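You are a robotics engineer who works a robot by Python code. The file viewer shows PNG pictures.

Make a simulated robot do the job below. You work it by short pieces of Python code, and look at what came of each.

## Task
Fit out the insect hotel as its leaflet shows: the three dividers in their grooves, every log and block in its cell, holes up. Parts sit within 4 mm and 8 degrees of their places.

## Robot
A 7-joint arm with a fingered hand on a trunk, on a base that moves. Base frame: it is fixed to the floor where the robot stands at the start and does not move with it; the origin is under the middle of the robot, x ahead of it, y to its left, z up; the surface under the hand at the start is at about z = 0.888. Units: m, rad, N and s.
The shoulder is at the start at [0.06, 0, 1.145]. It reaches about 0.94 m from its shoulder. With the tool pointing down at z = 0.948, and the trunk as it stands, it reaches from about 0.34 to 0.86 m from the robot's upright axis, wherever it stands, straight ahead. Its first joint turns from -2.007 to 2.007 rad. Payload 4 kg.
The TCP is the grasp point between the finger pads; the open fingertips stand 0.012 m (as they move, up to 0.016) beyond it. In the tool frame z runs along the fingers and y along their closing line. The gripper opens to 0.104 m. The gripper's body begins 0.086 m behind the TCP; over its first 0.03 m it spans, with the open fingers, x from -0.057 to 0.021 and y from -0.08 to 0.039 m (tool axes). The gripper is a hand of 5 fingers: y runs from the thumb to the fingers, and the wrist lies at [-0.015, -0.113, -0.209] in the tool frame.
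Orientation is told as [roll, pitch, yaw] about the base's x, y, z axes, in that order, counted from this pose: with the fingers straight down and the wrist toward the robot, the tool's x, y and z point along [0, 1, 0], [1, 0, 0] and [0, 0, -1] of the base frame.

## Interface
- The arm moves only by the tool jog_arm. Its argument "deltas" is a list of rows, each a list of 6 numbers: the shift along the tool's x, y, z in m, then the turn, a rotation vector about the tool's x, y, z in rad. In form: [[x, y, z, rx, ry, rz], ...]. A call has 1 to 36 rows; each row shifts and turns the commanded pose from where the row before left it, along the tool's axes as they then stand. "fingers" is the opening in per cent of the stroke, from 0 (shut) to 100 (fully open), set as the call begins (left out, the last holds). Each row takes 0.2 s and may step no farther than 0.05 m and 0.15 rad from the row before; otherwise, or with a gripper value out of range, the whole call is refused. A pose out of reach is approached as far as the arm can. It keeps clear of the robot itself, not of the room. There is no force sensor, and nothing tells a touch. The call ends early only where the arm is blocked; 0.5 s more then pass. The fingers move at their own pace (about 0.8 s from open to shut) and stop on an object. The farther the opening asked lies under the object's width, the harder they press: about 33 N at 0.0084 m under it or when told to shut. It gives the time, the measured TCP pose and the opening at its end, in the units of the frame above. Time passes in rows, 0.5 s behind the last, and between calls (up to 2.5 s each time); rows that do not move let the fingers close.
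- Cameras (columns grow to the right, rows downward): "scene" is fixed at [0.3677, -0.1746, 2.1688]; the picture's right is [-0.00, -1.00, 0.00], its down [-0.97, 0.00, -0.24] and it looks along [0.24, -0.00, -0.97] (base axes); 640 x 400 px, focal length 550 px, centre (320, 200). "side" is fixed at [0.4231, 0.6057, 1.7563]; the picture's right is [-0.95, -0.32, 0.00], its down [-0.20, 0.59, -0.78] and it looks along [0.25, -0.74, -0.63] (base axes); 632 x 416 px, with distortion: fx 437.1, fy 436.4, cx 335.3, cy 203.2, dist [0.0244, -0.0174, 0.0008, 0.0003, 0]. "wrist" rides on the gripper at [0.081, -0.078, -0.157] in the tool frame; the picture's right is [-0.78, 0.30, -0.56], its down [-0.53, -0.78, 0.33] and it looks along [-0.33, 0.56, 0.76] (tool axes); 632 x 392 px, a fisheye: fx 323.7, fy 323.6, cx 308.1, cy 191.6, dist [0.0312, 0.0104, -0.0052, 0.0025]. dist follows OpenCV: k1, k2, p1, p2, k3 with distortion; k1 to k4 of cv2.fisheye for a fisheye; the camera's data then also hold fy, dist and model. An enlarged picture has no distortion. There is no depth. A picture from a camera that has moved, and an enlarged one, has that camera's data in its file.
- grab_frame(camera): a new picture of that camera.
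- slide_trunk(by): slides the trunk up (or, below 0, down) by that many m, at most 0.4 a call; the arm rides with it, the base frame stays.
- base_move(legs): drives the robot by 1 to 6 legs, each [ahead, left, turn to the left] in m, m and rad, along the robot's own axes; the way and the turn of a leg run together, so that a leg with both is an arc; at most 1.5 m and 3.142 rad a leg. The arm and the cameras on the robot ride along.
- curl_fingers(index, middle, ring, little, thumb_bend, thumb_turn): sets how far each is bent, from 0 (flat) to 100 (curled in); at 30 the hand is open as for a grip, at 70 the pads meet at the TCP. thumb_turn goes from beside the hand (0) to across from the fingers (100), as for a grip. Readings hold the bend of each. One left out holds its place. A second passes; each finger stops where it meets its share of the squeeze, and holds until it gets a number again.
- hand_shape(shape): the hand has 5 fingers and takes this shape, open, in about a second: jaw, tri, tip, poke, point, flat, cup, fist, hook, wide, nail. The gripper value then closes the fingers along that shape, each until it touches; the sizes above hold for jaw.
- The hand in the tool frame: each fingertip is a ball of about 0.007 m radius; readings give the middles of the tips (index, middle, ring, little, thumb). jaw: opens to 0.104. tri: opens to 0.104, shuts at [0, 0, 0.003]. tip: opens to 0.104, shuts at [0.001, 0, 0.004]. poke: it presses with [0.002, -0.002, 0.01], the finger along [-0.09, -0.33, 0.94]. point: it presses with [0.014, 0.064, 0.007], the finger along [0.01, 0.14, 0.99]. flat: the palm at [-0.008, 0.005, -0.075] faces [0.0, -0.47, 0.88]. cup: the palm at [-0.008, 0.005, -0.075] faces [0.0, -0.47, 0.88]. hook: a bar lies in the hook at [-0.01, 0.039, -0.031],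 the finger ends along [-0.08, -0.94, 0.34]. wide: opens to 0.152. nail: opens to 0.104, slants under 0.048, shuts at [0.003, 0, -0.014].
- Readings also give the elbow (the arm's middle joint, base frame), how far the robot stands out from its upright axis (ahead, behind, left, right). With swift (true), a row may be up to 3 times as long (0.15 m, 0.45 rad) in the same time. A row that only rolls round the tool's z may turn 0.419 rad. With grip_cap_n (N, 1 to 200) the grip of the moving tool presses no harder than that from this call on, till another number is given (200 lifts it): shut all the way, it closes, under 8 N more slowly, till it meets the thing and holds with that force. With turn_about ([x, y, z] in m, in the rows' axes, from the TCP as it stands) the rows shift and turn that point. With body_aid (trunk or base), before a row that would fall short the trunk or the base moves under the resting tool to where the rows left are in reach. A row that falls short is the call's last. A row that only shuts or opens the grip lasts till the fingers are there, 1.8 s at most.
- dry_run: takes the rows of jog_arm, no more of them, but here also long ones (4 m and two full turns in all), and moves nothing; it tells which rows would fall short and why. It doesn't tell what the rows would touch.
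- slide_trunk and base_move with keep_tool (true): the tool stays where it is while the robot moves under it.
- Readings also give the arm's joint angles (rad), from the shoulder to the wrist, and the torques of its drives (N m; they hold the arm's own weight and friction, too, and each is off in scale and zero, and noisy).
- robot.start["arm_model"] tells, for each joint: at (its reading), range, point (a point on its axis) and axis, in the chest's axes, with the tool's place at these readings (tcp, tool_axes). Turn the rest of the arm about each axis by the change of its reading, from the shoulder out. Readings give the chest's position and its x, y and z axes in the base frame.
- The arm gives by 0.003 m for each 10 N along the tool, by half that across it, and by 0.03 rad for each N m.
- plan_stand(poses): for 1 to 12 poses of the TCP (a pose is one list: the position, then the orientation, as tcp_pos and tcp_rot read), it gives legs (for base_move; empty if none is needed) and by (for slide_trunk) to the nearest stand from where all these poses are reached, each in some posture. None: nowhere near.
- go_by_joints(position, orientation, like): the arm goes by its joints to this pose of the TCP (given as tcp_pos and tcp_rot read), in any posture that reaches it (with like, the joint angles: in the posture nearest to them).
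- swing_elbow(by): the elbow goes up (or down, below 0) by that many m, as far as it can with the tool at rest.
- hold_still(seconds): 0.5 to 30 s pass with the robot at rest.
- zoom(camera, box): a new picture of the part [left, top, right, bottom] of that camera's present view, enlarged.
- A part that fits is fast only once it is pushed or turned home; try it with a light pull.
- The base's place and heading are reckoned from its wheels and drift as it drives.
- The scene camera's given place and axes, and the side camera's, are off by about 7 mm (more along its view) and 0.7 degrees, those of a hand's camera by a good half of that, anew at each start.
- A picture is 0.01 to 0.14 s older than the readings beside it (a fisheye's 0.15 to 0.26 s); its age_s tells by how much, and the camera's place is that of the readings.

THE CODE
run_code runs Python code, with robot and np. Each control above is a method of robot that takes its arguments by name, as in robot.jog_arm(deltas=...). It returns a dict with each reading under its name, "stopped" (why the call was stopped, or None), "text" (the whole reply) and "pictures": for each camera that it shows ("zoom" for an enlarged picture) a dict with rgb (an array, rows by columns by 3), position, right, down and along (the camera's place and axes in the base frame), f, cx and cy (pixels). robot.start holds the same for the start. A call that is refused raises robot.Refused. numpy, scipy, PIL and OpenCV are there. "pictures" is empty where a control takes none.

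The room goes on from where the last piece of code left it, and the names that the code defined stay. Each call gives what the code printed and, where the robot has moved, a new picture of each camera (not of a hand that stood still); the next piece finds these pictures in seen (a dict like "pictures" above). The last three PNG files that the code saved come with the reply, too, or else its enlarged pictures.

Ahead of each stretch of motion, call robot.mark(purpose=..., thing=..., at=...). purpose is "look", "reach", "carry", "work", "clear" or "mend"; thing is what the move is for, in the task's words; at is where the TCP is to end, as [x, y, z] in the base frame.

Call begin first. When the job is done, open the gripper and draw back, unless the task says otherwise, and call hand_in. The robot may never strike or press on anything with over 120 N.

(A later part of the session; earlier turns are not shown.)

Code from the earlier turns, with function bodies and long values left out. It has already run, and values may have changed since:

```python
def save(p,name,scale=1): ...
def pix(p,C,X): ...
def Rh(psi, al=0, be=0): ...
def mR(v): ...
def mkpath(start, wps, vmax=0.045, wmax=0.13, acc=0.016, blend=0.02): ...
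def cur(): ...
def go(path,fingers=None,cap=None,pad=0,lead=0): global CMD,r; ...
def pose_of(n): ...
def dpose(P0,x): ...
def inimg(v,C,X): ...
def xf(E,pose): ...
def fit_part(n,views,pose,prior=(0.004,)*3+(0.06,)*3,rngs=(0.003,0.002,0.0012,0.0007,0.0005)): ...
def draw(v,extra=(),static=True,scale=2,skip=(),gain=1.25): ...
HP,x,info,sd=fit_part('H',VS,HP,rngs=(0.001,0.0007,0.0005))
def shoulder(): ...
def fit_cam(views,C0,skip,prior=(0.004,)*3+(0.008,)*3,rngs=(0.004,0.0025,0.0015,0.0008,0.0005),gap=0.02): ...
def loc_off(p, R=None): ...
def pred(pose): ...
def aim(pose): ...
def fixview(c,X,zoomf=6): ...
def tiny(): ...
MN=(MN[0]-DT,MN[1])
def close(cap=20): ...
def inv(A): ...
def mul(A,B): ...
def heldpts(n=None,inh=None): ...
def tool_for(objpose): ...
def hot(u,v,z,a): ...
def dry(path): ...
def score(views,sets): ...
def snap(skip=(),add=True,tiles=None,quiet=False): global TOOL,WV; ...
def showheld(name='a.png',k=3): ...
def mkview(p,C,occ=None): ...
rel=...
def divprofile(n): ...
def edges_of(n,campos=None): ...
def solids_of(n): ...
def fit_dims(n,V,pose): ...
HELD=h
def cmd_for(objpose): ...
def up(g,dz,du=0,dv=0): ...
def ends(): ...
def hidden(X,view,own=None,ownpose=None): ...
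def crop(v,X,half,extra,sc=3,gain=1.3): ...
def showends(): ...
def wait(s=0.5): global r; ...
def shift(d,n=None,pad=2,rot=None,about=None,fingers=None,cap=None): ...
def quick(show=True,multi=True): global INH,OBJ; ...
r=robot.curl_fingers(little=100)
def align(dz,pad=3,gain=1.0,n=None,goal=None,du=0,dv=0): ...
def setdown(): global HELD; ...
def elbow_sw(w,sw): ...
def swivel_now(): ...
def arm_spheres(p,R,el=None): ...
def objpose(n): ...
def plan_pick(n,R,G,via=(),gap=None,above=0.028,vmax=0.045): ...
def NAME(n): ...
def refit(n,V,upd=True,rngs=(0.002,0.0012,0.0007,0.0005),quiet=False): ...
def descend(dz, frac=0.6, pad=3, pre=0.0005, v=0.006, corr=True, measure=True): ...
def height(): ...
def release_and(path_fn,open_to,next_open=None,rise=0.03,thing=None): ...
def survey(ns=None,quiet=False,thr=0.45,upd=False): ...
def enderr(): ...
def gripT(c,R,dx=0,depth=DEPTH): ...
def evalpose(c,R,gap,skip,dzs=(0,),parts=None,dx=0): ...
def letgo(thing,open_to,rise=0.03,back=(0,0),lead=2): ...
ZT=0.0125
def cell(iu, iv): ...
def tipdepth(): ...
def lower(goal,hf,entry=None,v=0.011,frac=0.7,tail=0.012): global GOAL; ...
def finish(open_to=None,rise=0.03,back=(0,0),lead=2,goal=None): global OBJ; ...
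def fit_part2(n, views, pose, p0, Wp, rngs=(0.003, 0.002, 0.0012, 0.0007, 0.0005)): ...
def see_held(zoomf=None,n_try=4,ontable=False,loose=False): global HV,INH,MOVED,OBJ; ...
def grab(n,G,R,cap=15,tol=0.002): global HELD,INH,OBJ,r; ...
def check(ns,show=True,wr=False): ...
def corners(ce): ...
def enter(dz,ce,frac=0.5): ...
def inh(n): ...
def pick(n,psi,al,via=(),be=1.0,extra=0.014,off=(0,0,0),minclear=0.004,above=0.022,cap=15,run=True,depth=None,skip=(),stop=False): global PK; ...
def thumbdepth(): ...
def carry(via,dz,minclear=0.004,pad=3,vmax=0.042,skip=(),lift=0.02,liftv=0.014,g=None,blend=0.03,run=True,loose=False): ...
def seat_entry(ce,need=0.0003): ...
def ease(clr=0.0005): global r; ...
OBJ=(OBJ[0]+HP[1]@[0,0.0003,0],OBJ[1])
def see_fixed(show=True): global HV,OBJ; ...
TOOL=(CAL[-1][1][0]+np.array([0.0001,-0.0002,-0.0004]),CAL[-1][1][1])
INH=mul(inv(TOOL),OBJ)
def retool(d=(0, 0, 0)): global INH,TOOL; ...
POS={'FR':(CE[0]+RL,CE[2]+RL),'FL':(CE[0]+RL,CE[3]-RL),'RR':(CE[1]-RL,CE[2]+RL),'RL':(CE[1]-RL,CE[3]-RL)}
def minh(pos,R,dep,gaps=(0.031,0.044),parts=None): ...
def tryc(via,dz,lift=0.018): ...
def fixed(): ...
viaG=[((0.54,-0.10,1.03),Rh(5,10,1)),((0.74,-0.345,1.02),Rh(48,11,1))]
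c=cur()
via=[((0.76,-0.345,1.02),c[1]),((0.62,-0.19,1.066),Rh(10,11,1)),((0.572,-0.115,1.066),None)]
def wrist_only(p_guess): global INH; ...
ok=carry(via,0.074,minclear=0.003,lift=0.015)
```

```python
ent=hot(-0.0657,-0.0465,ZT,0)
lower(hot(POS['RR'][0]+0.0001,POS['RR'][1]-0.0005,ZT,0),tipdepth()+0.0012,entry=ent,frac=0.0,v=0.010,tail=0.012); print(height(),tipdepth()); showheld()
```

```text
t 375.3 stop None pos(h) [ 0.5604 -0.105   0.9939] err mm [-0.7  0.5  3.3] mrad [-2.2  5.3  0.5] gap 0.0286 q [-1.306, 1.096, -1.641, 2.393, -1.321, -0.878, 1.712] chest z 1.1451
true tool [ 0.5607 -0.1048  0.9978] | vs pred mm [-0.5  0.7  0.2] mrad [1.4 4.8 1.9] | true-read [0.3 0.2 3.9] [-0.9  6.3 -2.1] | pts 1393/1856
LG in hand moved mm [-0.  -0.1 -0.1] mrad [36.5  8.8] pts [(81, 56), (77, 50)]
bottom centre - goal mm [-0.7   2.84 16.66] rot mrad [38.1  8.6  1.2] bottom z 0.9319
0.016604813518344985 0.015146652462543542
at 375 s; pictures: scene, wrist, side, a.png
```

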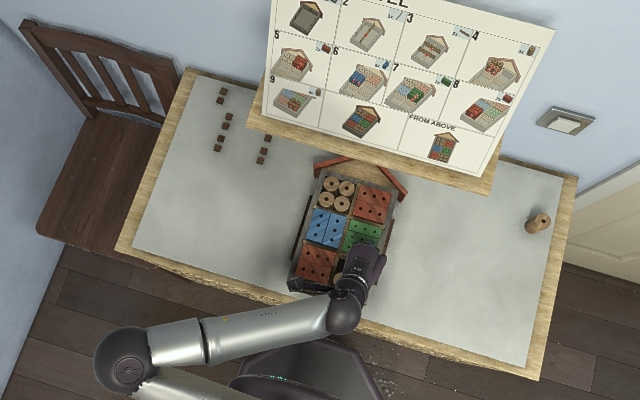

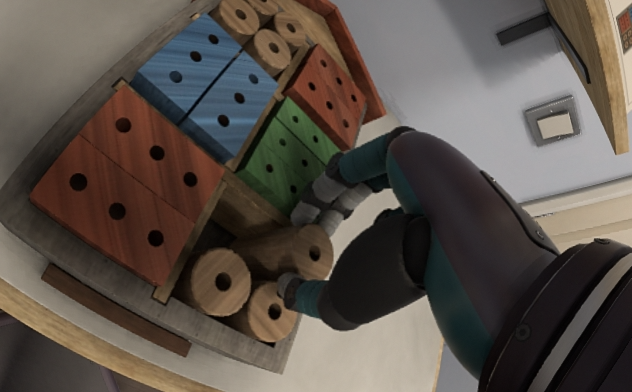

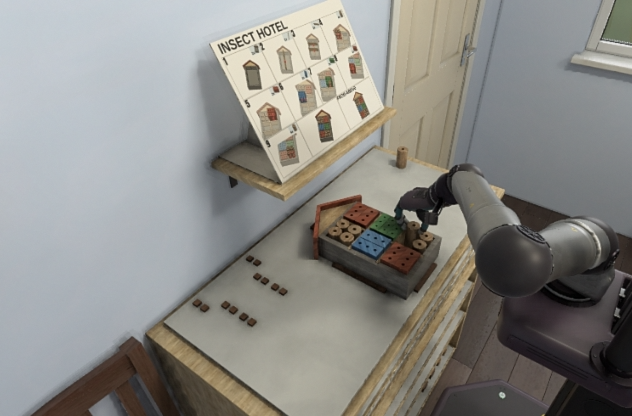

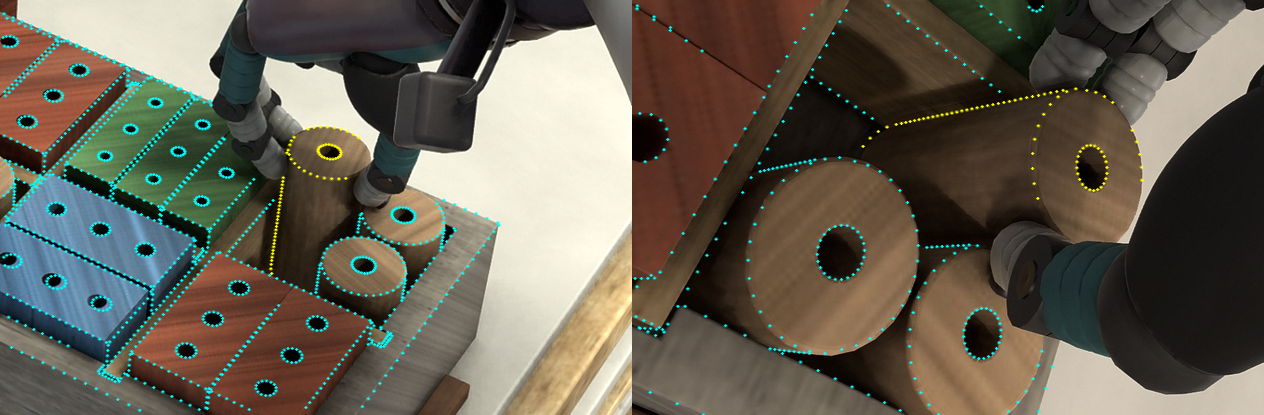

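```python
OBJa=(OBJ[0],mR(-np.array([0.0365,0.0088,0]))@OBJ[1])
ims=[]
for o in(OBJ,OBJa):
    b=draw(WV[3],[(HELD,o)],scale=3,gain=2.6)[200:620,620:1400]; ims.append(b)
save(np.vstack(ims),'a.png')
ims=[crop(HV[0],OBJ[0]-[0,0,0.03],300,[(HELD,o)],sc=3,gain=2.4) for o in(OBJ,OBJa)]; save(np.hstack(ims),'b.png')
```

```text
at 375 s; pictures: a.png, b.png
```

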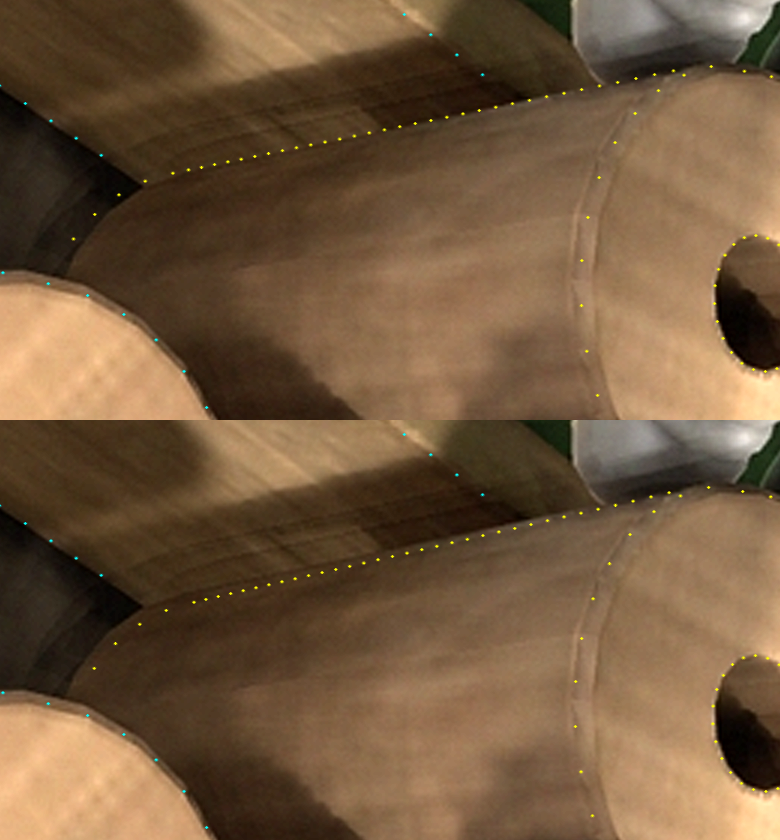

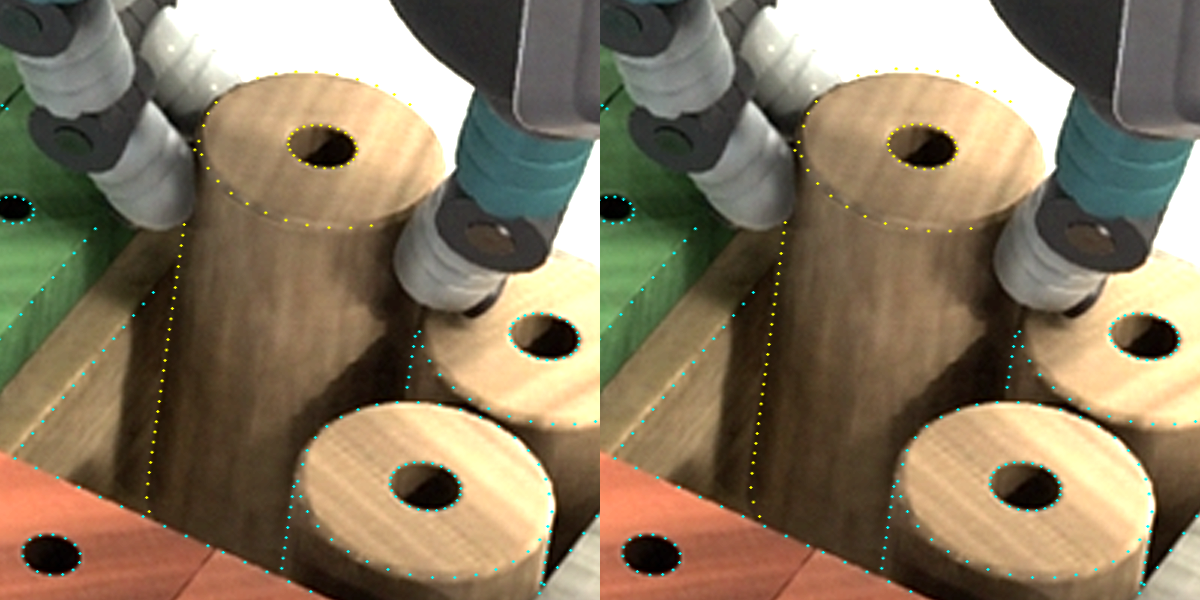

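```python
ab=OBJ[0]-[0,0,0.029]
shift([0.0003,0,0],n=2,pad=2,rot=[-0.026,-0.004,0],about=ab); snap(); see_held(); rel()
b=draw(WV[3],[(HELD,OBJ)],scale=3,gain=2.6)[200:620,620:1400]; save(b,'a.png')
print((mul(inv(HP),OBJ)[0]*1000).round(2))
```

```text
t 376.2 stop None pos(h) [ 0.5604 -0.1047  0.9939] err mm [-0.9  0.1  3.5] mrad [-2.2  6.3  0.1] gap 0.0286 q [-1.326, 1.11, -1.642, 2.396, -1.321, -0.857, 1.721] chest z 1.145
true tool [ 0.5606 -0.1048  0.9977] | vs pred mm [-0.7  0.1  0.3] mrad [5.3 4.1 0.8] | true-read [ 0.2 -0.1  3.8] [ 3.3  5.2 -2.6] | pts 1386/1838
LG in hand moved mm [-0.  -0.2 -0.1] mrad [21.3  1.9] pts [(83, 60), (76, 44)]
bottom centre - goal mm [-0.61  2.81 16.63] rot mrad [37.5  6.3  0.8] bottom z 0.9319
[-63.65 -60.46  29.08]
at 376 s; pictures: scene, wrist, side, a.png
```

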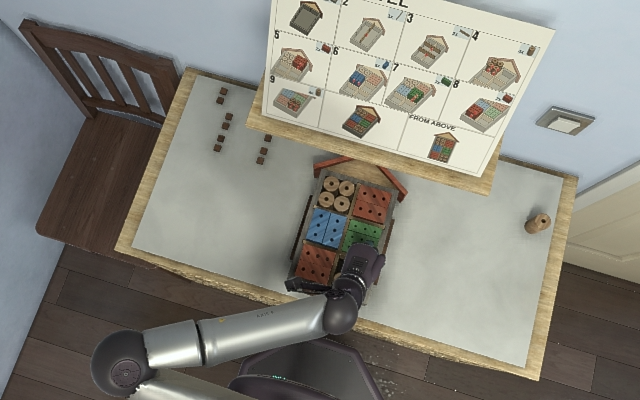

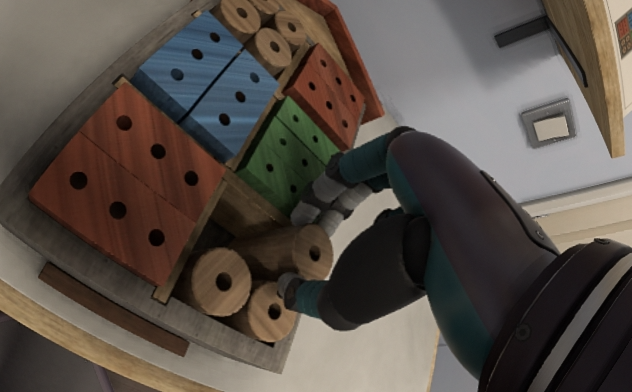

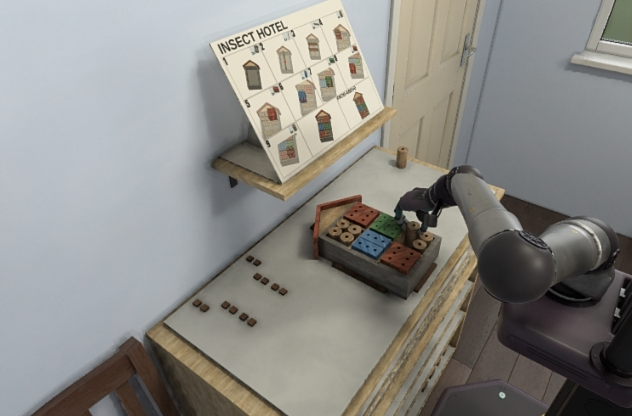

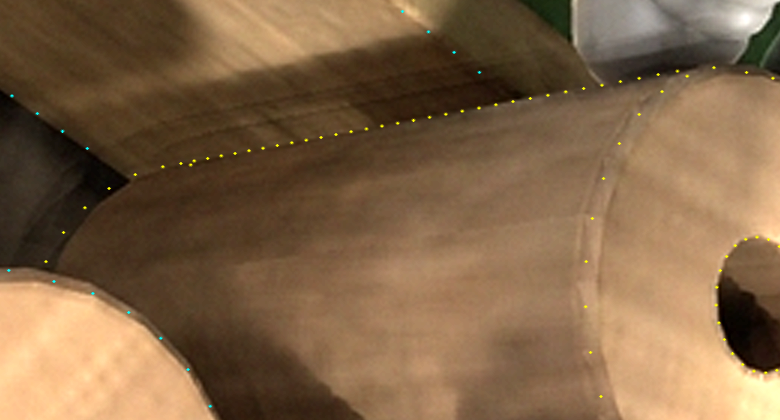

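```python
finish(open_to=(0.0357+0.009)/0.00104,rise=0.028,goal=hot(*POS['RR'],ZT,0))
snap(skip=['LG'],add=False); check(['LG','LH','LC'],wr=True)
print(survey(['LF'],upd=True)); c=cur(); SWS=(80,40,0,-35)
viaF=[((0.575,-0.14,1.03),Rh(1,9,1)),((0.74,-0.42,1.02),None)]
pick('LF',8,8,via=viaF,above=0.02,run=False); dry(PK[4])
```

```text
t 378.4 stop None pos(h) [ 0.5603 -0.1046  1.0236] err mm [-1.1  0.2  5.2] mrad [-2.1  4.3 -0.9] gap 0.0458 q [-1.37, 1.068, -1.747, 2.372, -1.463, -0.869, 1.799] chest z 1.145
true tool [ 0.5609 -0.1044  1.0253] | vs pred mm [-0.1  0.3  0. ] mrad [ 1.4  1.6 -0.5] | true-read [0.7 0.3 1.7] [-0.5  4.5 -2.5] | pts 1595/2145
LG in hotel mm [-63.93 -58.28  12.65] yaw 0.01 pts [(89, 57), (100, 73)]
LH in hotel mm [-101.33  -22.21   12.85] yaw 0.01 pts [(76, 52), (34, 28), (82, 64)]
LC in hotel mm [-101.2   -59.74   12.73] yaw 0.01 pts [(73, 46), (78, 54)]
LF moved mm [ 0. -0. -0.] yaw -0.0 pts 206/288 
[]
15 rows; clearances:
   ('LF', (0.0063, 'th', [0.783, -0.467, 0.972]))
   ('GC', (0.0246, 'f0', [0.562, -0.107, 1.022]))
   ('LC', (0.0246, 'th', [0.562, -0.107, 1.022]))
   ('LG', (0.027, 'th', [0.562, -0.107, 1.022]))
   ('GA', (0.0283, 'f0', [0.562, -0.107, 1.022]))
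reach 0.604
NOT RUN
every row is in reach
at 378 s; pictures: scene, wrist, side, b.png
```

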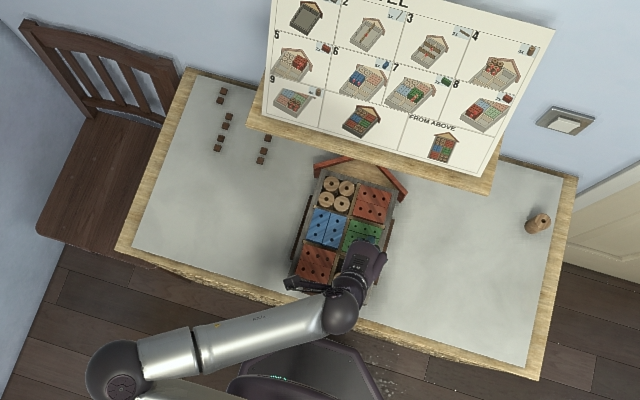

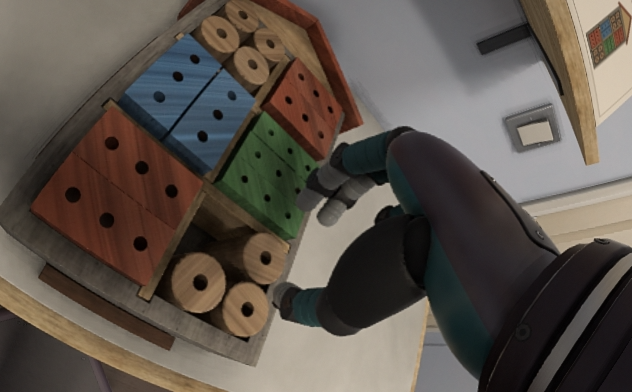

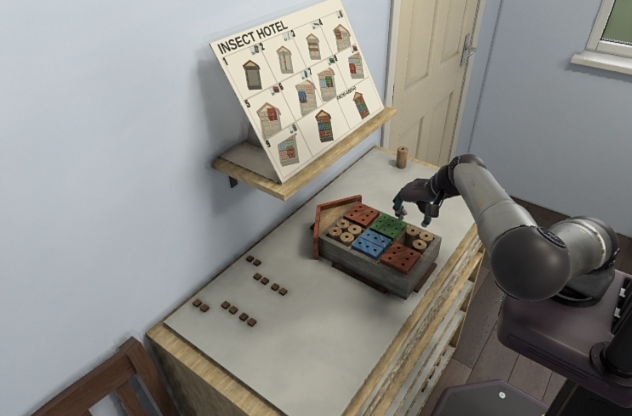

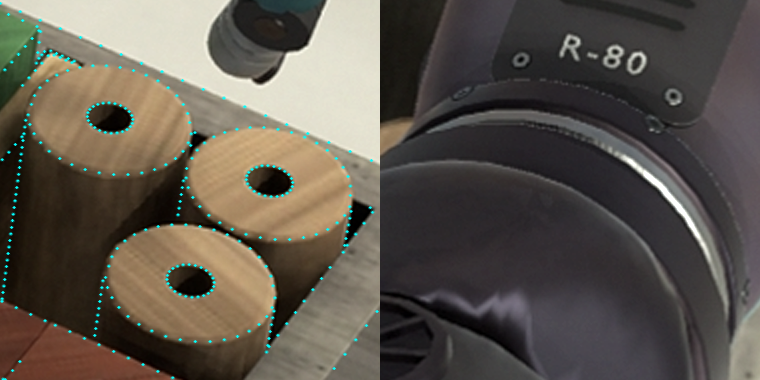

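```python
viaF=[((0.575,-0.14,1.03),Rh(1,9,1)),((0.74,-0.42,1.02),None)]
ok=pick('LF',8,3,via=viaF,above=0.02)
if ok: showheld(); print(INH[0],tipdepth(),thumbdepth()); check(['LG','LH','LC'])
```

```text
15 rows; clearances:
   ('LF', (0.0063, 'th', [0.783, -0.467, 0.972]))
   ('GC', (0.0246, 'f0', [0.562, -0.107, 1.022]))
   ('LC', (0.0246, 'th', [0.562, -0.107, 1.022]))
   ('LG', (0.027, 'th', [0.562, -0.107, 1.022]))
   ('GA', (0.0283, 'f0', [0.562, -0.107, 1.022]))
reach 0.617
t 382.7 stop None pos(h) [ 0.7801 -0.4682  0.9691] err mm [-2.  -0.5  5.5] mrad [-3.9 -0.3 -7.4] gap 0.0486 q [0.232, 1.288, -1.157, 1.026, -1.351, -1.206, 1.632] chest z 1.144
true tool [ 0.7813 -0.4693  0.9699] | vs pred mm [-1.5 -2.1  1.4] mrad [-0.8 -1.9 -1.8] | true-read [ 1.1 -1.1  0.8] [ 4.2 10.5  2.7] | pts 128/143
off grip mm (x,y,z tool) [-1.9 -1.7 -1.3] swivel 62
t 384.6 stop None pos(h) [ 0.7803 -0.468   0.9691] err mm [-1.8 -0.3  5.5] mrad [-2.   0.  -6.4] gap 0.0299 q [0.232, 1.288, -1.157, 1.026, -1.351, -1.206, 1.634] chest z 1.144
gap 0.0293 [60.0, 60.0, 100.0, 100.0, 58.0, 100.0] [ 0.0095  0.0201  0.0037 -0.009   0.0214  0.0046  0.0004 -0.0226  0.0031]
true tool [ 0.7817 -0.4687  0.9694] | vs pred mm [0. 0. 0.] mrad [ 0.  0. -0.] | true-read [ 1.4 -0.6  0.2] [ 4.4 11.1  1.2] | pts 0/0
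LF in hand moved mm [-0.7 -1.  -0. ] mrad [-32.7 -17.6] pts [(111, 101), (121, 88), (83, 60)]
[ 0.0001 -0.0002 -0.0035] 0.015057317459116204 0.015057317459116197
LG in hotel mm [-63.69 -58.38  12.48] yaw 0.01 pts [(89, 54), (136, 48)]
LH in hotel mm [-101.07  -22.62   12.4 ] yaw 0.01 pts [(76, 53), (103, 44)]
LC in hotel mm [-101.01  -59.93   12.41] yaw 0.01 pts [(73, 44), (133, 42)]
at 386 s; pictures: scene, wrist, side, a.png, b.png
```

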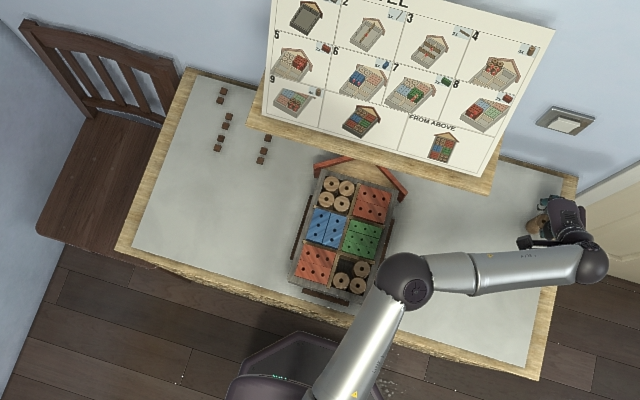

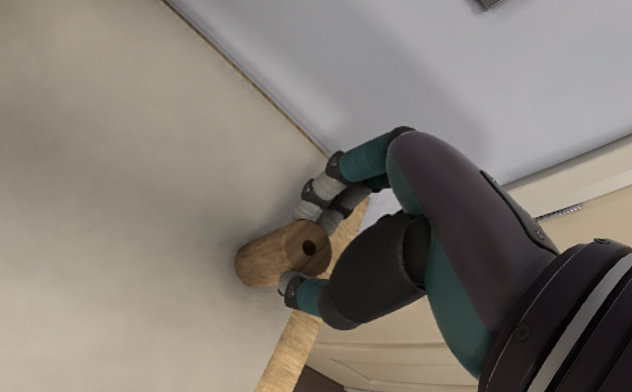

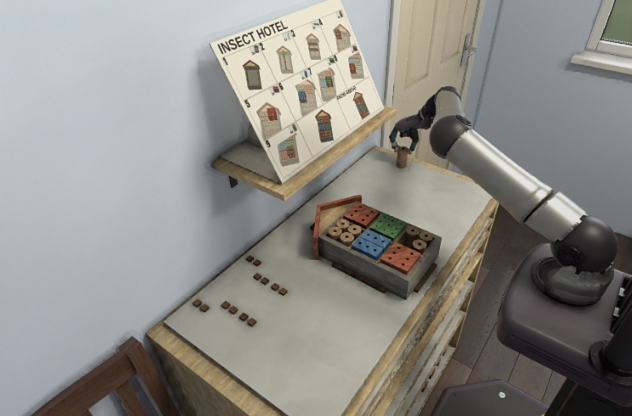

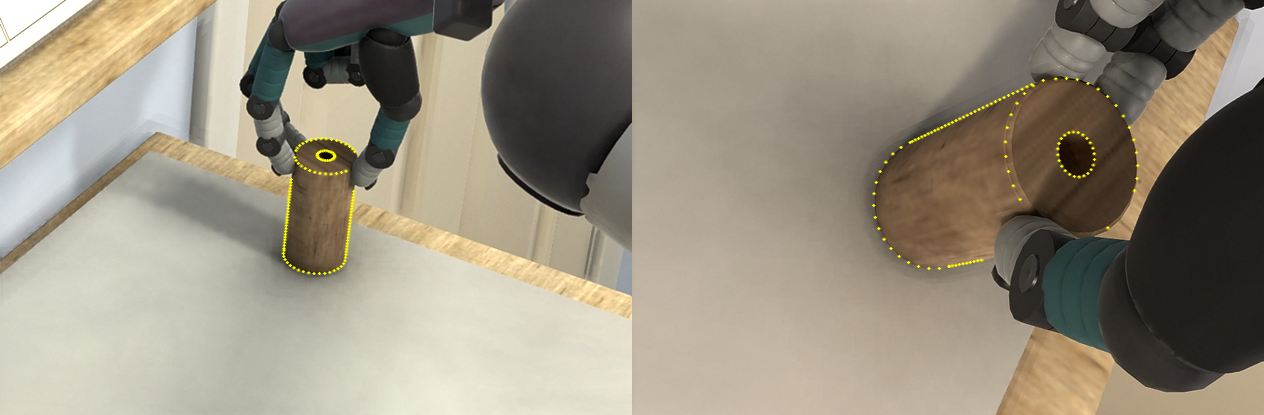

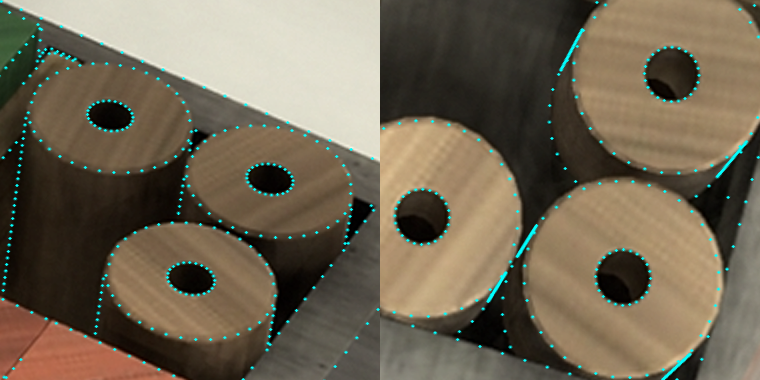

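```python
X=hot(-0.065,-0.025,0,0)[0]; v=fixview('S',X,6)
# rectify the overhead view at rim height and at the logs' top height
import cv2
def rect(v,z,u0,u1,v0,v1,res=0.00008,gain=1.8):
    us=np.arange(u1,u0,-res); vs=np.arange(v1,v0,-res); U,Vv=np.meshgrid(us,vs,indexing='ij')
    X=HP[0]+np.stack([U,Vv,np.full_like(U,z)],-1).reshape(-1,3)@HP[1].T
    px=pix(v['p'],v['C'],X).reshape(*U.shape,2).astype(np.float32)
    im=cv2.remap(v['p']['rgb'],px[...,0],px[...,1],cv2.INTER_CUBIC); im=np.clip(im*gain,0,255).astype(np.uint8)
    for k in np.arange(np.ceil(v0*200)/200,v1,0.005):
        j=int(round((v1-k)/res)); cv2.line(im,(j,0),(j,12),(0,255,255),1); cv2.putText(im,'%d'%round(k*1000),(j-12,26),0,0.4,(0,255,255),1)
    for k in np.arange(np.ceil(u0*200)/200,u1,0.005):
        i=int(round((u1-k)/res)); cv2.line(im,(0,i),(12,i),(0,255,255),1); cv2.putText(im,'%d'%round(k*1000),(14,i+4),0,0.4,(0,255,255),1)
    return im
a=rect(v,0,-0.095,-0.035,-0.05,0.01); b=rect(v,0.0123,-0.095,-0.035,-0.05,0.01); save(np.hstack([a,b]),'a.png')
```

```text
at 386 s; pictures: a.png
```

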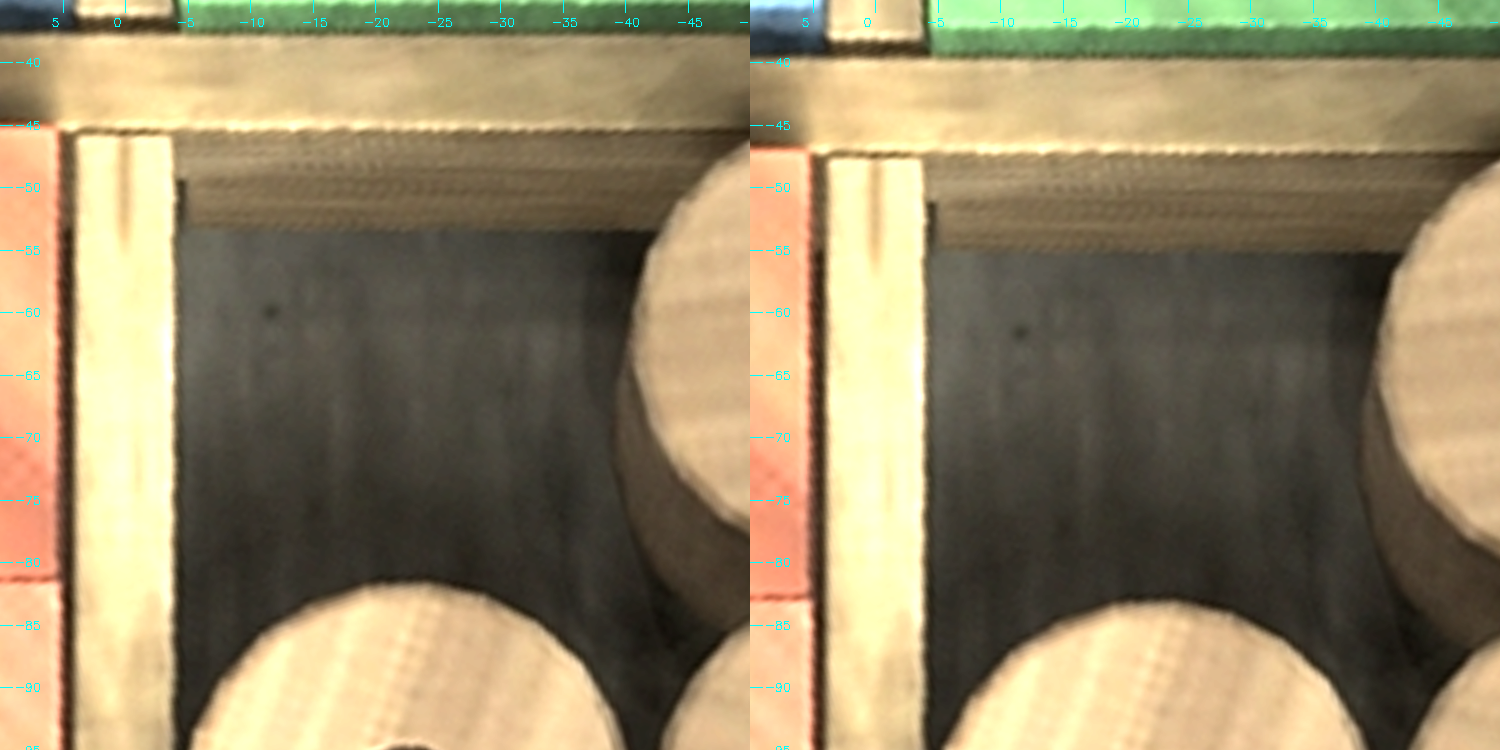

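```python
wrist_only(INH[0]); c=cur()
GOAL=hot(-0.0643,-0.0220,ZT,0)
via=[((0.74,-0.42,1.02),c[1]),((0.61,-0.19,1.066),None),((0.565,-0.09,1.066),None)]
tryc(via,0.074,lift=0.015)
ok=carry(via,0.074,minclear=0.003,lift=0.015)
if ok: showheld(); print(INH[0],tipdepth(),thumbdepth(),r['fingertips'])
```

```text
[-0.0001 -0.0002 -0.0035] [(0, 0, 0), (0, 0, 0), (0, 0, 0), (109, 100, 0.063), (0, 0, 0)] tilt [-0.0178  0.0307]
16 rows; clearances:
   ('LG', (0.0052, 'held', [0.559, -0.071, 1.056]))
   ('LH', (0.0053, 'held', [0.559, -0.071, 1.056]))
   ('GC', (0.0105, 'held', [0.559, -0.071, 1.056]))
   ('RA', (0.0109, 'held', [0.559, -0.071, 1.056]))
   ('LC', (0.0182, 'held', [0.562, -0.079, 1.063]))
reach 0.25061617608043657
every row is in reach

16 rows; clearances:
   ('LG', (0.0052, 'held', [0.559, -0.071, 1.056]))
   ('LH', (0.0053, 'held', [0.559, -0.071, 1.056]))
   ('GC', (0.0105, 'held', [0.559, -0.071, 1.056]))
   ('RA', (0.0109, 'held', [0.559, -0.071, 1.056]))
   ('LC', (0.0182, 'held', [0.562, -0.079, 1.063]))
t 390.1 stop None pos(h) [ 0.5587 -0.0711  1.0537] err mm [-1.2 -0.   4.4] mrad [-4.4  3.7 -2.9] gap 0.0292 q [-1.398, 1.014, -1.866, 2.337, -1.562, -1.047, 1.948] chest z 1.1448
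true tool [ 0.559  -0.0685  1.0582] | vs pred mm [-0.3  2.2  2.4] mrad [ 1.8  1.5 -2. ] | true-read [0.4 2.5 4.5] [ 1.5  4.7 -1.2] | pts 1389/1926
LF in hand moved mm [-0.   0.1  0.3] mrad [-6.1 -3.2] pts [(109, 101), (121, 48)]
bottom centre - goal mm [-0.18  1.9  76.74] rot mrad [-4.2 -1.5 -2.1] bottom z 0.9921
[-0.     -0.0002 -0.0039] 0.015250652919600594 0.015007742843670117 [[0.0095, 0.0201, 0.0037], [-0.009, 0.0214, 0.0046], [-0.0254, -0.0052, -0.064], [-0.0366, -0.0092, -0.068], [0.0004, -0.0226, 0.0031]]
at 390 s; pictures: scene, wrist, side, a.png
```

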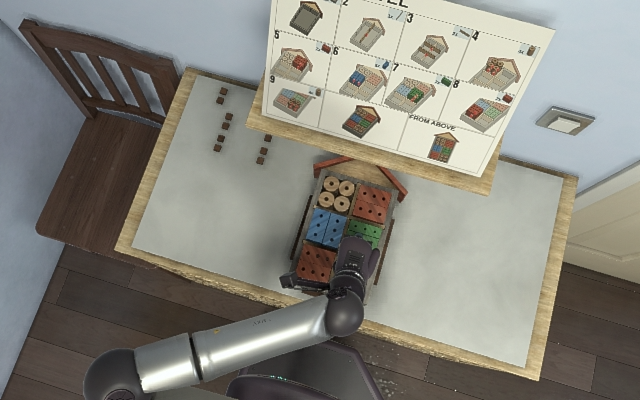

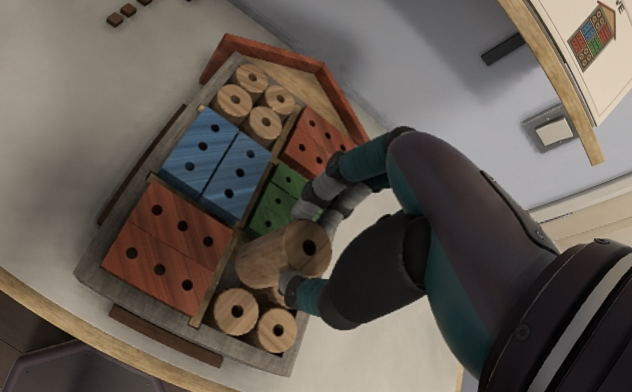

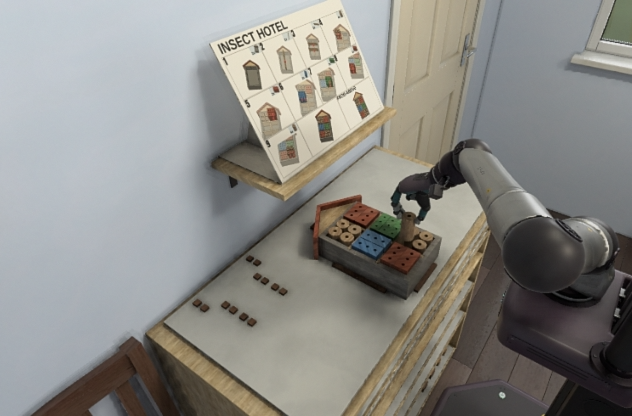

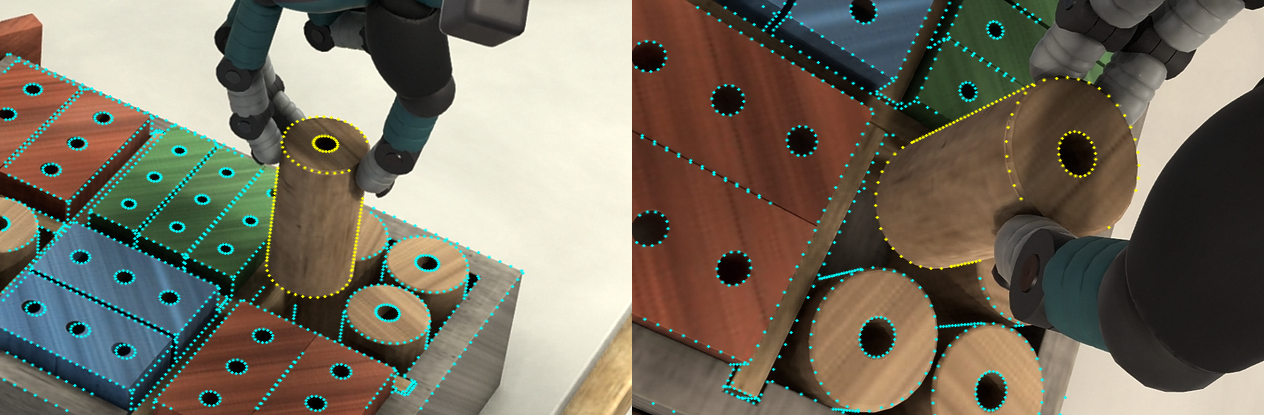

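```python
INH0=INH; ray=(INH0[0]-MN[0]); ray/=np.linalg.norm(ray); res=[]
for lam in(-1,0,1,2,3,4):
    INH=INH0; wrist_only(INH0[0]+ray*lam/1000); ps=mul(TOOL,INH); sc=[]
    for v in (WV[3],HV[0]):
        Xe,Te=xf(edges_of(HELD,(v['C'][0]-ps[0])@ps[1]),ps); kk=inimg(v,v['C'],Xe); Xe,Te=Xe[kk],Te[kk]; kk=~hidden(Xe,v,HELD,ps)
        sc.append(round(float(score([v],[(v['C'],Xe[kk],Te[kk])])),1))
    p2,x,info,sd=fit_part(HELD,[HV[0]],ps,prior=(0.002,)*3+(1e-5,)*3,rngs=(0.002,0.0012,0.0007,0.0005))
    OBJ=ps; print(lam,sc,'side wants mm',(x[:3]*1000).round(2),info); rel(); res.append(INH)
INH=INH0; OBJ=mul(TOOL,INH)
for n in('LH','LC'):
    p2,x,info,sd=fit_part(n,[HV[0]],pose_of(n),prior=(0.002,)*3+(1e-5,)*3,rngs=(0.002,0.0012,0.0007,0.0005)); print(n,'side',(x[:3]*1000).round(2),info)
    p2,x,info,sd=fit_part(n,WV,pose_of(n),prior=(0.004,)*3+(1e-5,)*3,rngs=(0.002,0.0012,0.0007,0.0005)); print(n,'wrist',(x[:3]*1000).round(2),[i for i in info if i[0]])
tiny()
```

```text
[ 0.0005 -0.0005 -0.0046] [(0, 0, 0), (0, 0, 0), (0, 0, 0), (110, 91, 0.053), (0, 0, 0)] tilt [-0.0026  0.0075]
-1 [77.5, 40.6] side wants mm [ 0.74 -2.39 -2.34] [(116, 69, 0.215)]
bottom centre - goal mm [-0.36  2.03 77.44] rot mrad [-9.3 -3.9 -2.1] bottom z 0.9928
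[ 0.0001 -0.     -0.0038] [(0, 0, 0), (0, 0, 0), (0, 0, 0), (110, 99, 0.054), (0, 0, 0)] tilt [0.0018 0.0044]
0 [81.0, 31.3] side wants mm [ 0.8  -3.02 -2.49] [(115, 77, 0.148)]
bottom centre - goal mm [-0.19  1.86 76.71] rot mrad [-6.1  0.5 -2.1] bottom z 0.992
[-0.0003  0.0004 -0.0031] [(0, 0, 0), (0, 0, 0), (0, 0, 0), (109, 102, 0.089), (0, 0, 0)] tilt [0.0053 0.0009]
1 [80.6, 27.7] side wants mm [ 0.96 -3.81 -2.82] [(113, 78, 0.115)]
bottom centre - goal mm [-0.01  1.7  75.97] rot mrad [-2.6  4.1 -2.1] bottom z 0.9913
[-0.0007  0.0008 -0.0023] [(0, 0, 0), (0, 0, 0), (0, 0, 0), (106, 103, 0.087), (0, 0, 0)] tilt [ 0.0085 -0.0036]
2 [77.6, 24.7] side wants mm [ 1.09 -4.58 -3.11] [(113, 80, 0.103)]
bottom centre - goal mm [ 0.21  1.56 75.21] rot mrad [ 1.8  7.2 -2.1] bottom z 0.9905
[-0.0011  0.0012 -0.0016] [(0, 0, 0), (0, 0, 0), (0, 0, 0), (106, 95, 0.072), (0, 0, 0)] tilt [ 0.0108 -0.0071]
3 [76.2, 20.7] side wants mm [ 1.14 -5.15 -3.24] [(112, 79, 0.119)]
bottom centre - goal mm [ 0.45  1.4  74.49] rot mrad [ 5.4  9.5 -2.1] bottom z 0.9898
[-0.0015  0.0016 -0.0008] [(0, 0, 0), (0, 0, 0), (0, 0, 0), (104, 90, 0.095), (0, 0, 0)] tilt [ 0.0124 -0.0101]
4 [70.7, 14.2] side wants mm [ 1.08 -5.5  -3.14] [(112, 78, 0.123)]
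bottom centre - goal mm [ 0.74  1.22 73.76] rot mrad [ 8.4 11.1 -2.1] bottom z 0.9891
LH side [-0.23  0.23  0.13] [(76, 49, 0.094)]
LH wrist [-0.63  1.    2.85] [(85, 78, 0.095)]
LC side [-0.67  1.22  1.01] [(72, 45, 0.187)]
LC wrist [-0.75  1.67  3.13] [(79, 59, 0.123)]
at 390 s; pictures: a.png
```

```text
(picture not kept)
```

```python
wrist_only(INH0[0]+ray*0.0007); OBJ=mul(TOOL,INH); rel()
def see_log():
    global OBJ,HV
    snap(); o=INH; wrist_only(INH[0]); print('in hand change mm',((INH[0]-o[0])*1000).round(2),'mrad',(np.cross((TOOL[1]@o[1])[:,2],(TOOL[1]@INH[1])[:,2])*1000).round(1))
    OBJ=mul(TOOL,INH); X=OBJ[0]-[0,0,0.035]; HV=[fixview('D',X,6),fixview('S',X,6)]; rel()
    a=crop(HV[0],OBJ[0]-[0,0,0.04],350,[(HELD,OBJ)],sc=3,gain=2.0); b=draw(WV[3],[(HELD,OBJ)],scale=2,gain=2.0)[100:800,350:1100]; save(np.hstack([a,b]),'a.png')
descend(height()-0.0615,frac=0,v=0.004,pad=2,pre=0.001,measure=False); see_log()
```

```text
[-0.0002  0.0003 -0.0033] [(0, 0, 0), (0, 0, 0), (0, 0, 0), (110, 100, 0.079), (0, 0, 0)] tilt [0.0045 0.002 ]
bottom centre - goal mm [-0.07  1.75 76.2 ] rot mrad [-3.7  3.2 -2.1] bottom z 0.9915
t 391.6 stop None pos(h) [ 0.5602 -0.0736  1.0392] err mm [ 0.3 -0.9  4.6] mrad [-4.4  3.7 -3.9] gap 0.029 q [-1.363, 1.016, -1.803, 2.353, -1.497, -1.025, 1.895] chest z 1.1448
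true tool [ 0.5602 -0.0734  1.0423] | vs pred mm [ 0.8 -1.2  0.7] mrad [ 1.9  1.2 -1.6] | true-read [-0.   0.2  3.1] [ 2.   5.  -0.3] | pts 1370/1860
[-0.0003  0.0003 -0.0033] [(0, 0, 0), (0, 0, 0), (0, 0, 0), (109, 97, 0.069), (0, 0, 0)] tilt [ 0.0108 -0.023 ]
in hand change mm [-0.07  0.03  0.02] mrad [24.4  6.  -0.1]
bottom centre - goal mm [ 0.64 -1.53 60.25] rot mrad [21.2  9.6 -2.1] bottom z 0.9756
at 392 s; pictures: scene, wrist, side, a.png
```

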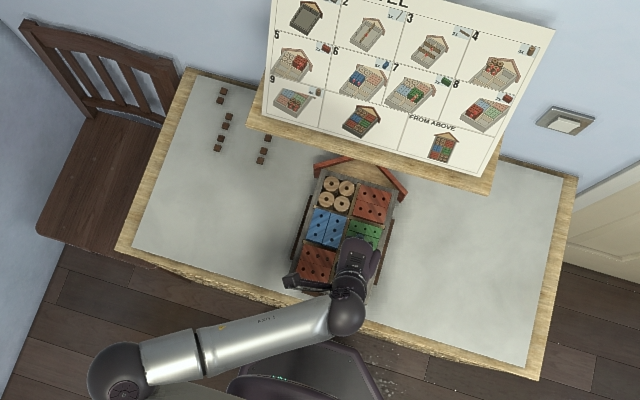

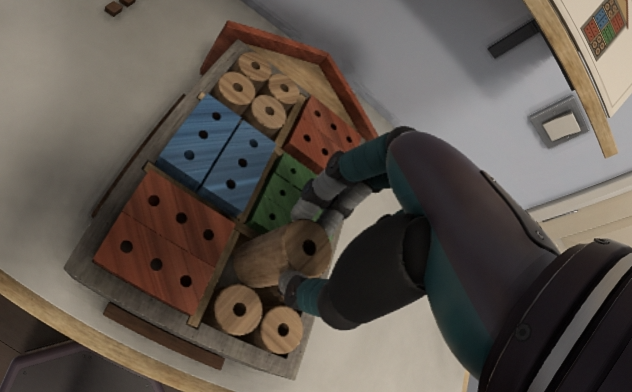

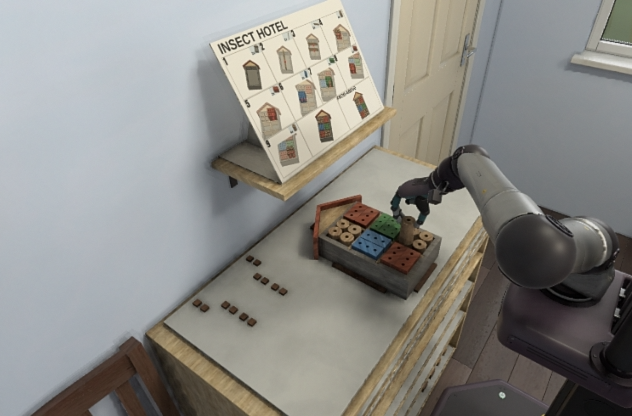

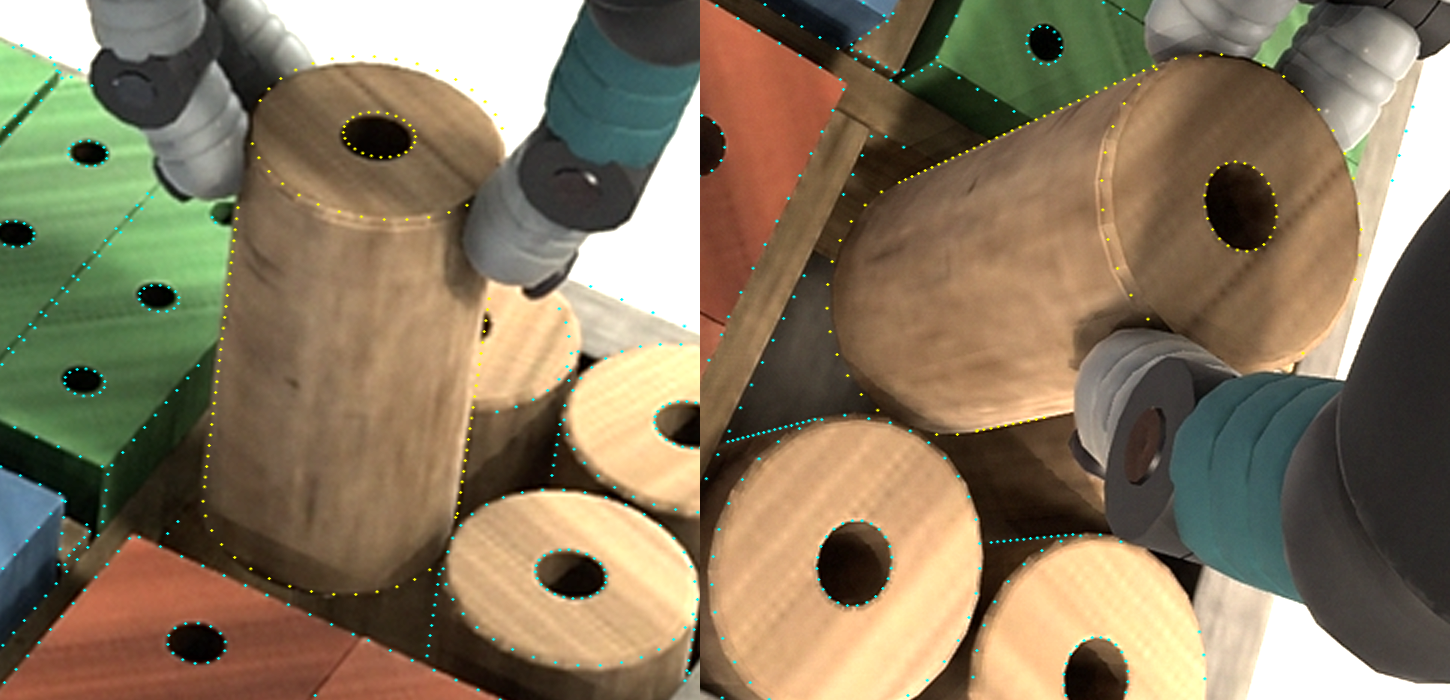

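```python
c=cur(); p1=c[0]+HP[1]@[-0.0008,0.0002,-0.0007]; p2=p1+HP[1]@[0,0.0002,-0.007]; p3=p2+HP[1]@[-0.0002,0.0014,-0.008]
go([(p1,c[1])]+mkpath((p1,c[1]),[(p2,c[1],0.003),(p3,c[1],0.004)],acc=0.005,blend=0.002),pad=2); see_log()
```

```text
t 393.3 stop None pos(h) [ 0.558  -0.0717  1.0218] err mm [-0.8 -0.7  2.9] mrad [-4.4  3.7 -3.9] gap 0.029 q [-1.353, 1.028, -1.745, 2.374, -1.431, -1.002, 1.861] chest z 1.1448
true tool [ 0.5589 -0.072   1.0262] | vs pred mm [ 0.4 -1.3  0.1] mrad [ 1.6  0.3 -2.6] | true-read [ 0.9 -0.4  4.4] [ 2.1  4.5 -1.6] | pts 1312/1764
[-0.0003  0.0003 -0.0032] [(0, 0, 0), (0, 0, 0), (0, 0, 0), (92, 81, 0.076), (0, 0, 0)] tilt [ 0.0052 -0.0086]
in hand change mm [-0.    0.03  0.04] mrad [-14.5  -5.1   0. ]
bottom centre - goal mm [-0.18 -1.16 44.12] rot mrad [ 6.8  4.  -3.4] bottom z 0.9595
at 393 s; pictures: scene, wrist, side, a.png
```

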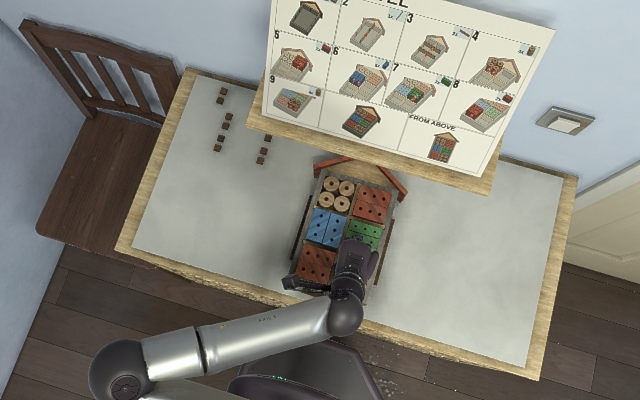

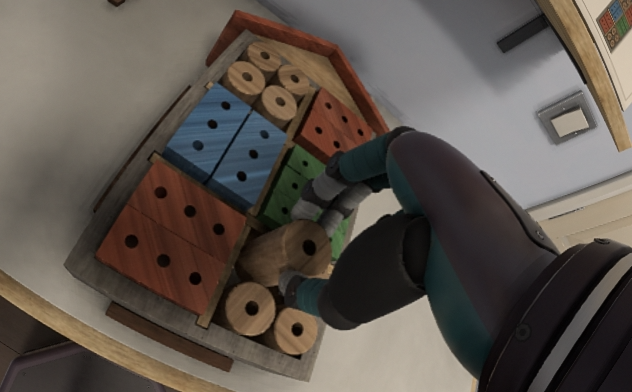

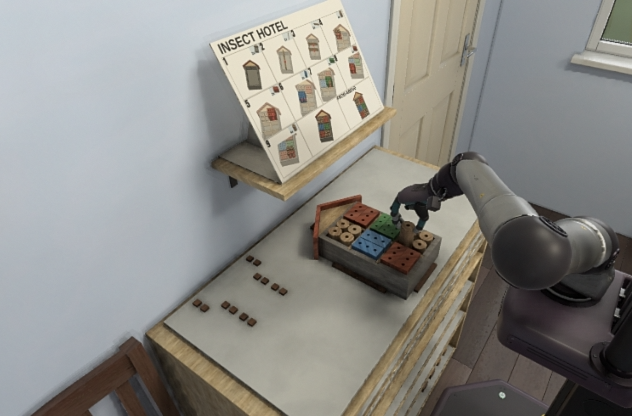

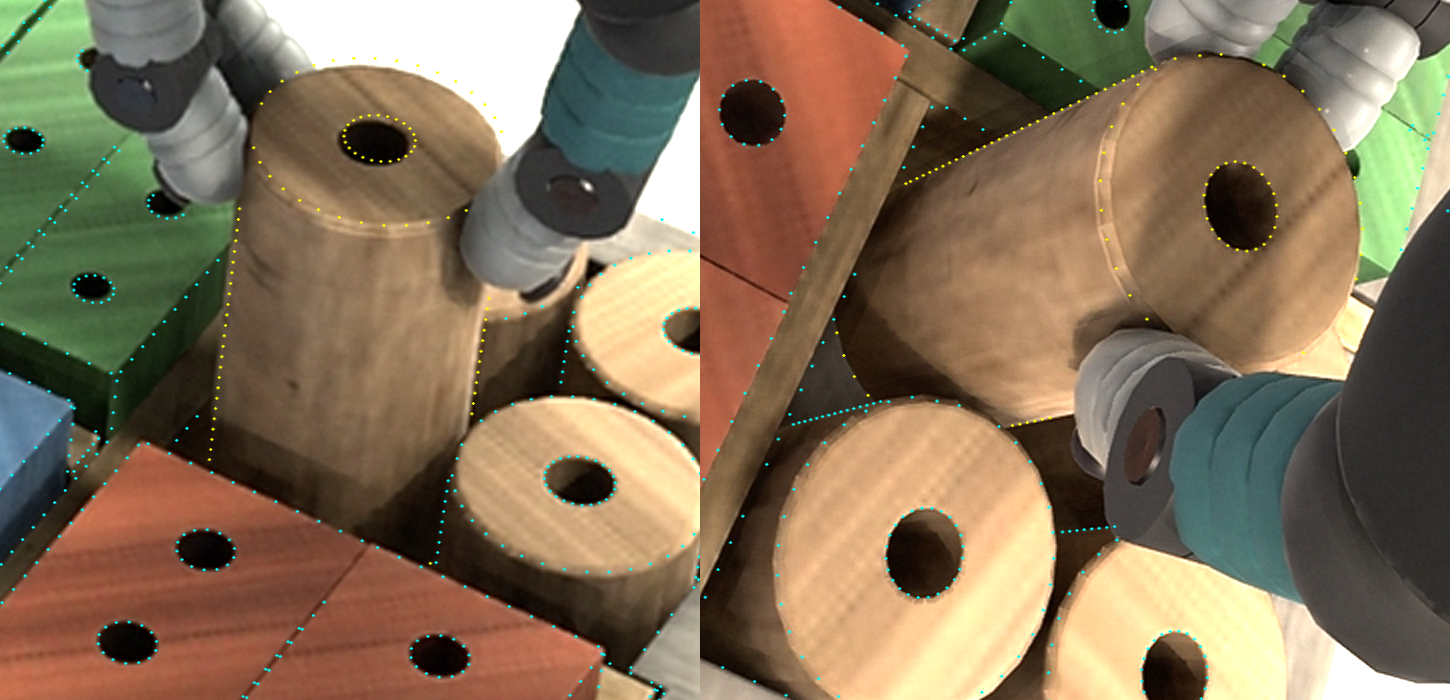

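```python
td=tipdepth(); print(td); c=cur(); dz=height()-(td+0.0012)
go(mkpath(c,[(c[0]+HP[1]@[0,0.0006,-dz],c[1],0.007)],acc=0.005),pad=2); see_log(); print(height(),tipdepth())
```

```text
0.014652451923842902
t 395.0 stop None pos(h) [ 0.5584 -0.0711  0.9955] err mm [-0.4 -0.9  4.9] mrad [-4.4  3.7 -3.9] gap 0.029 q [-1.311, 1.07, -1.642, 2.398, -1.302, -0.99, 1.791] chest z 1.1454
true tool [ 0.5589 -0.0708  0.9993] | vs pred mm [ 0.3 -0.4  1.3] mrad [ 1.   0.4 -1.3] | true-read [0.5 0.4 3.8] [ 2.   5.2 -0.7] | pts 1258/1643
[-0.0003  0.0003 -0.0032] [(0, 0, 0), (0, 0, 0), (0, 0, 0), (66, 61, 0.03), (0, 0, 0)] tilt [ 0.0291 -0.0181]
in hand change mm [-0.01  0.01  0.01] mrad [ 9.6 23.2  0.1]
bottom centre - goal mm [-1.75  0.7  17.22] rot mrad [16.3 27.9 -2.6] bottom z 0.9326
0.017184698259801977 0.014657726277788719
at 395 s; pictures: scene, wrist, side, a.png
```

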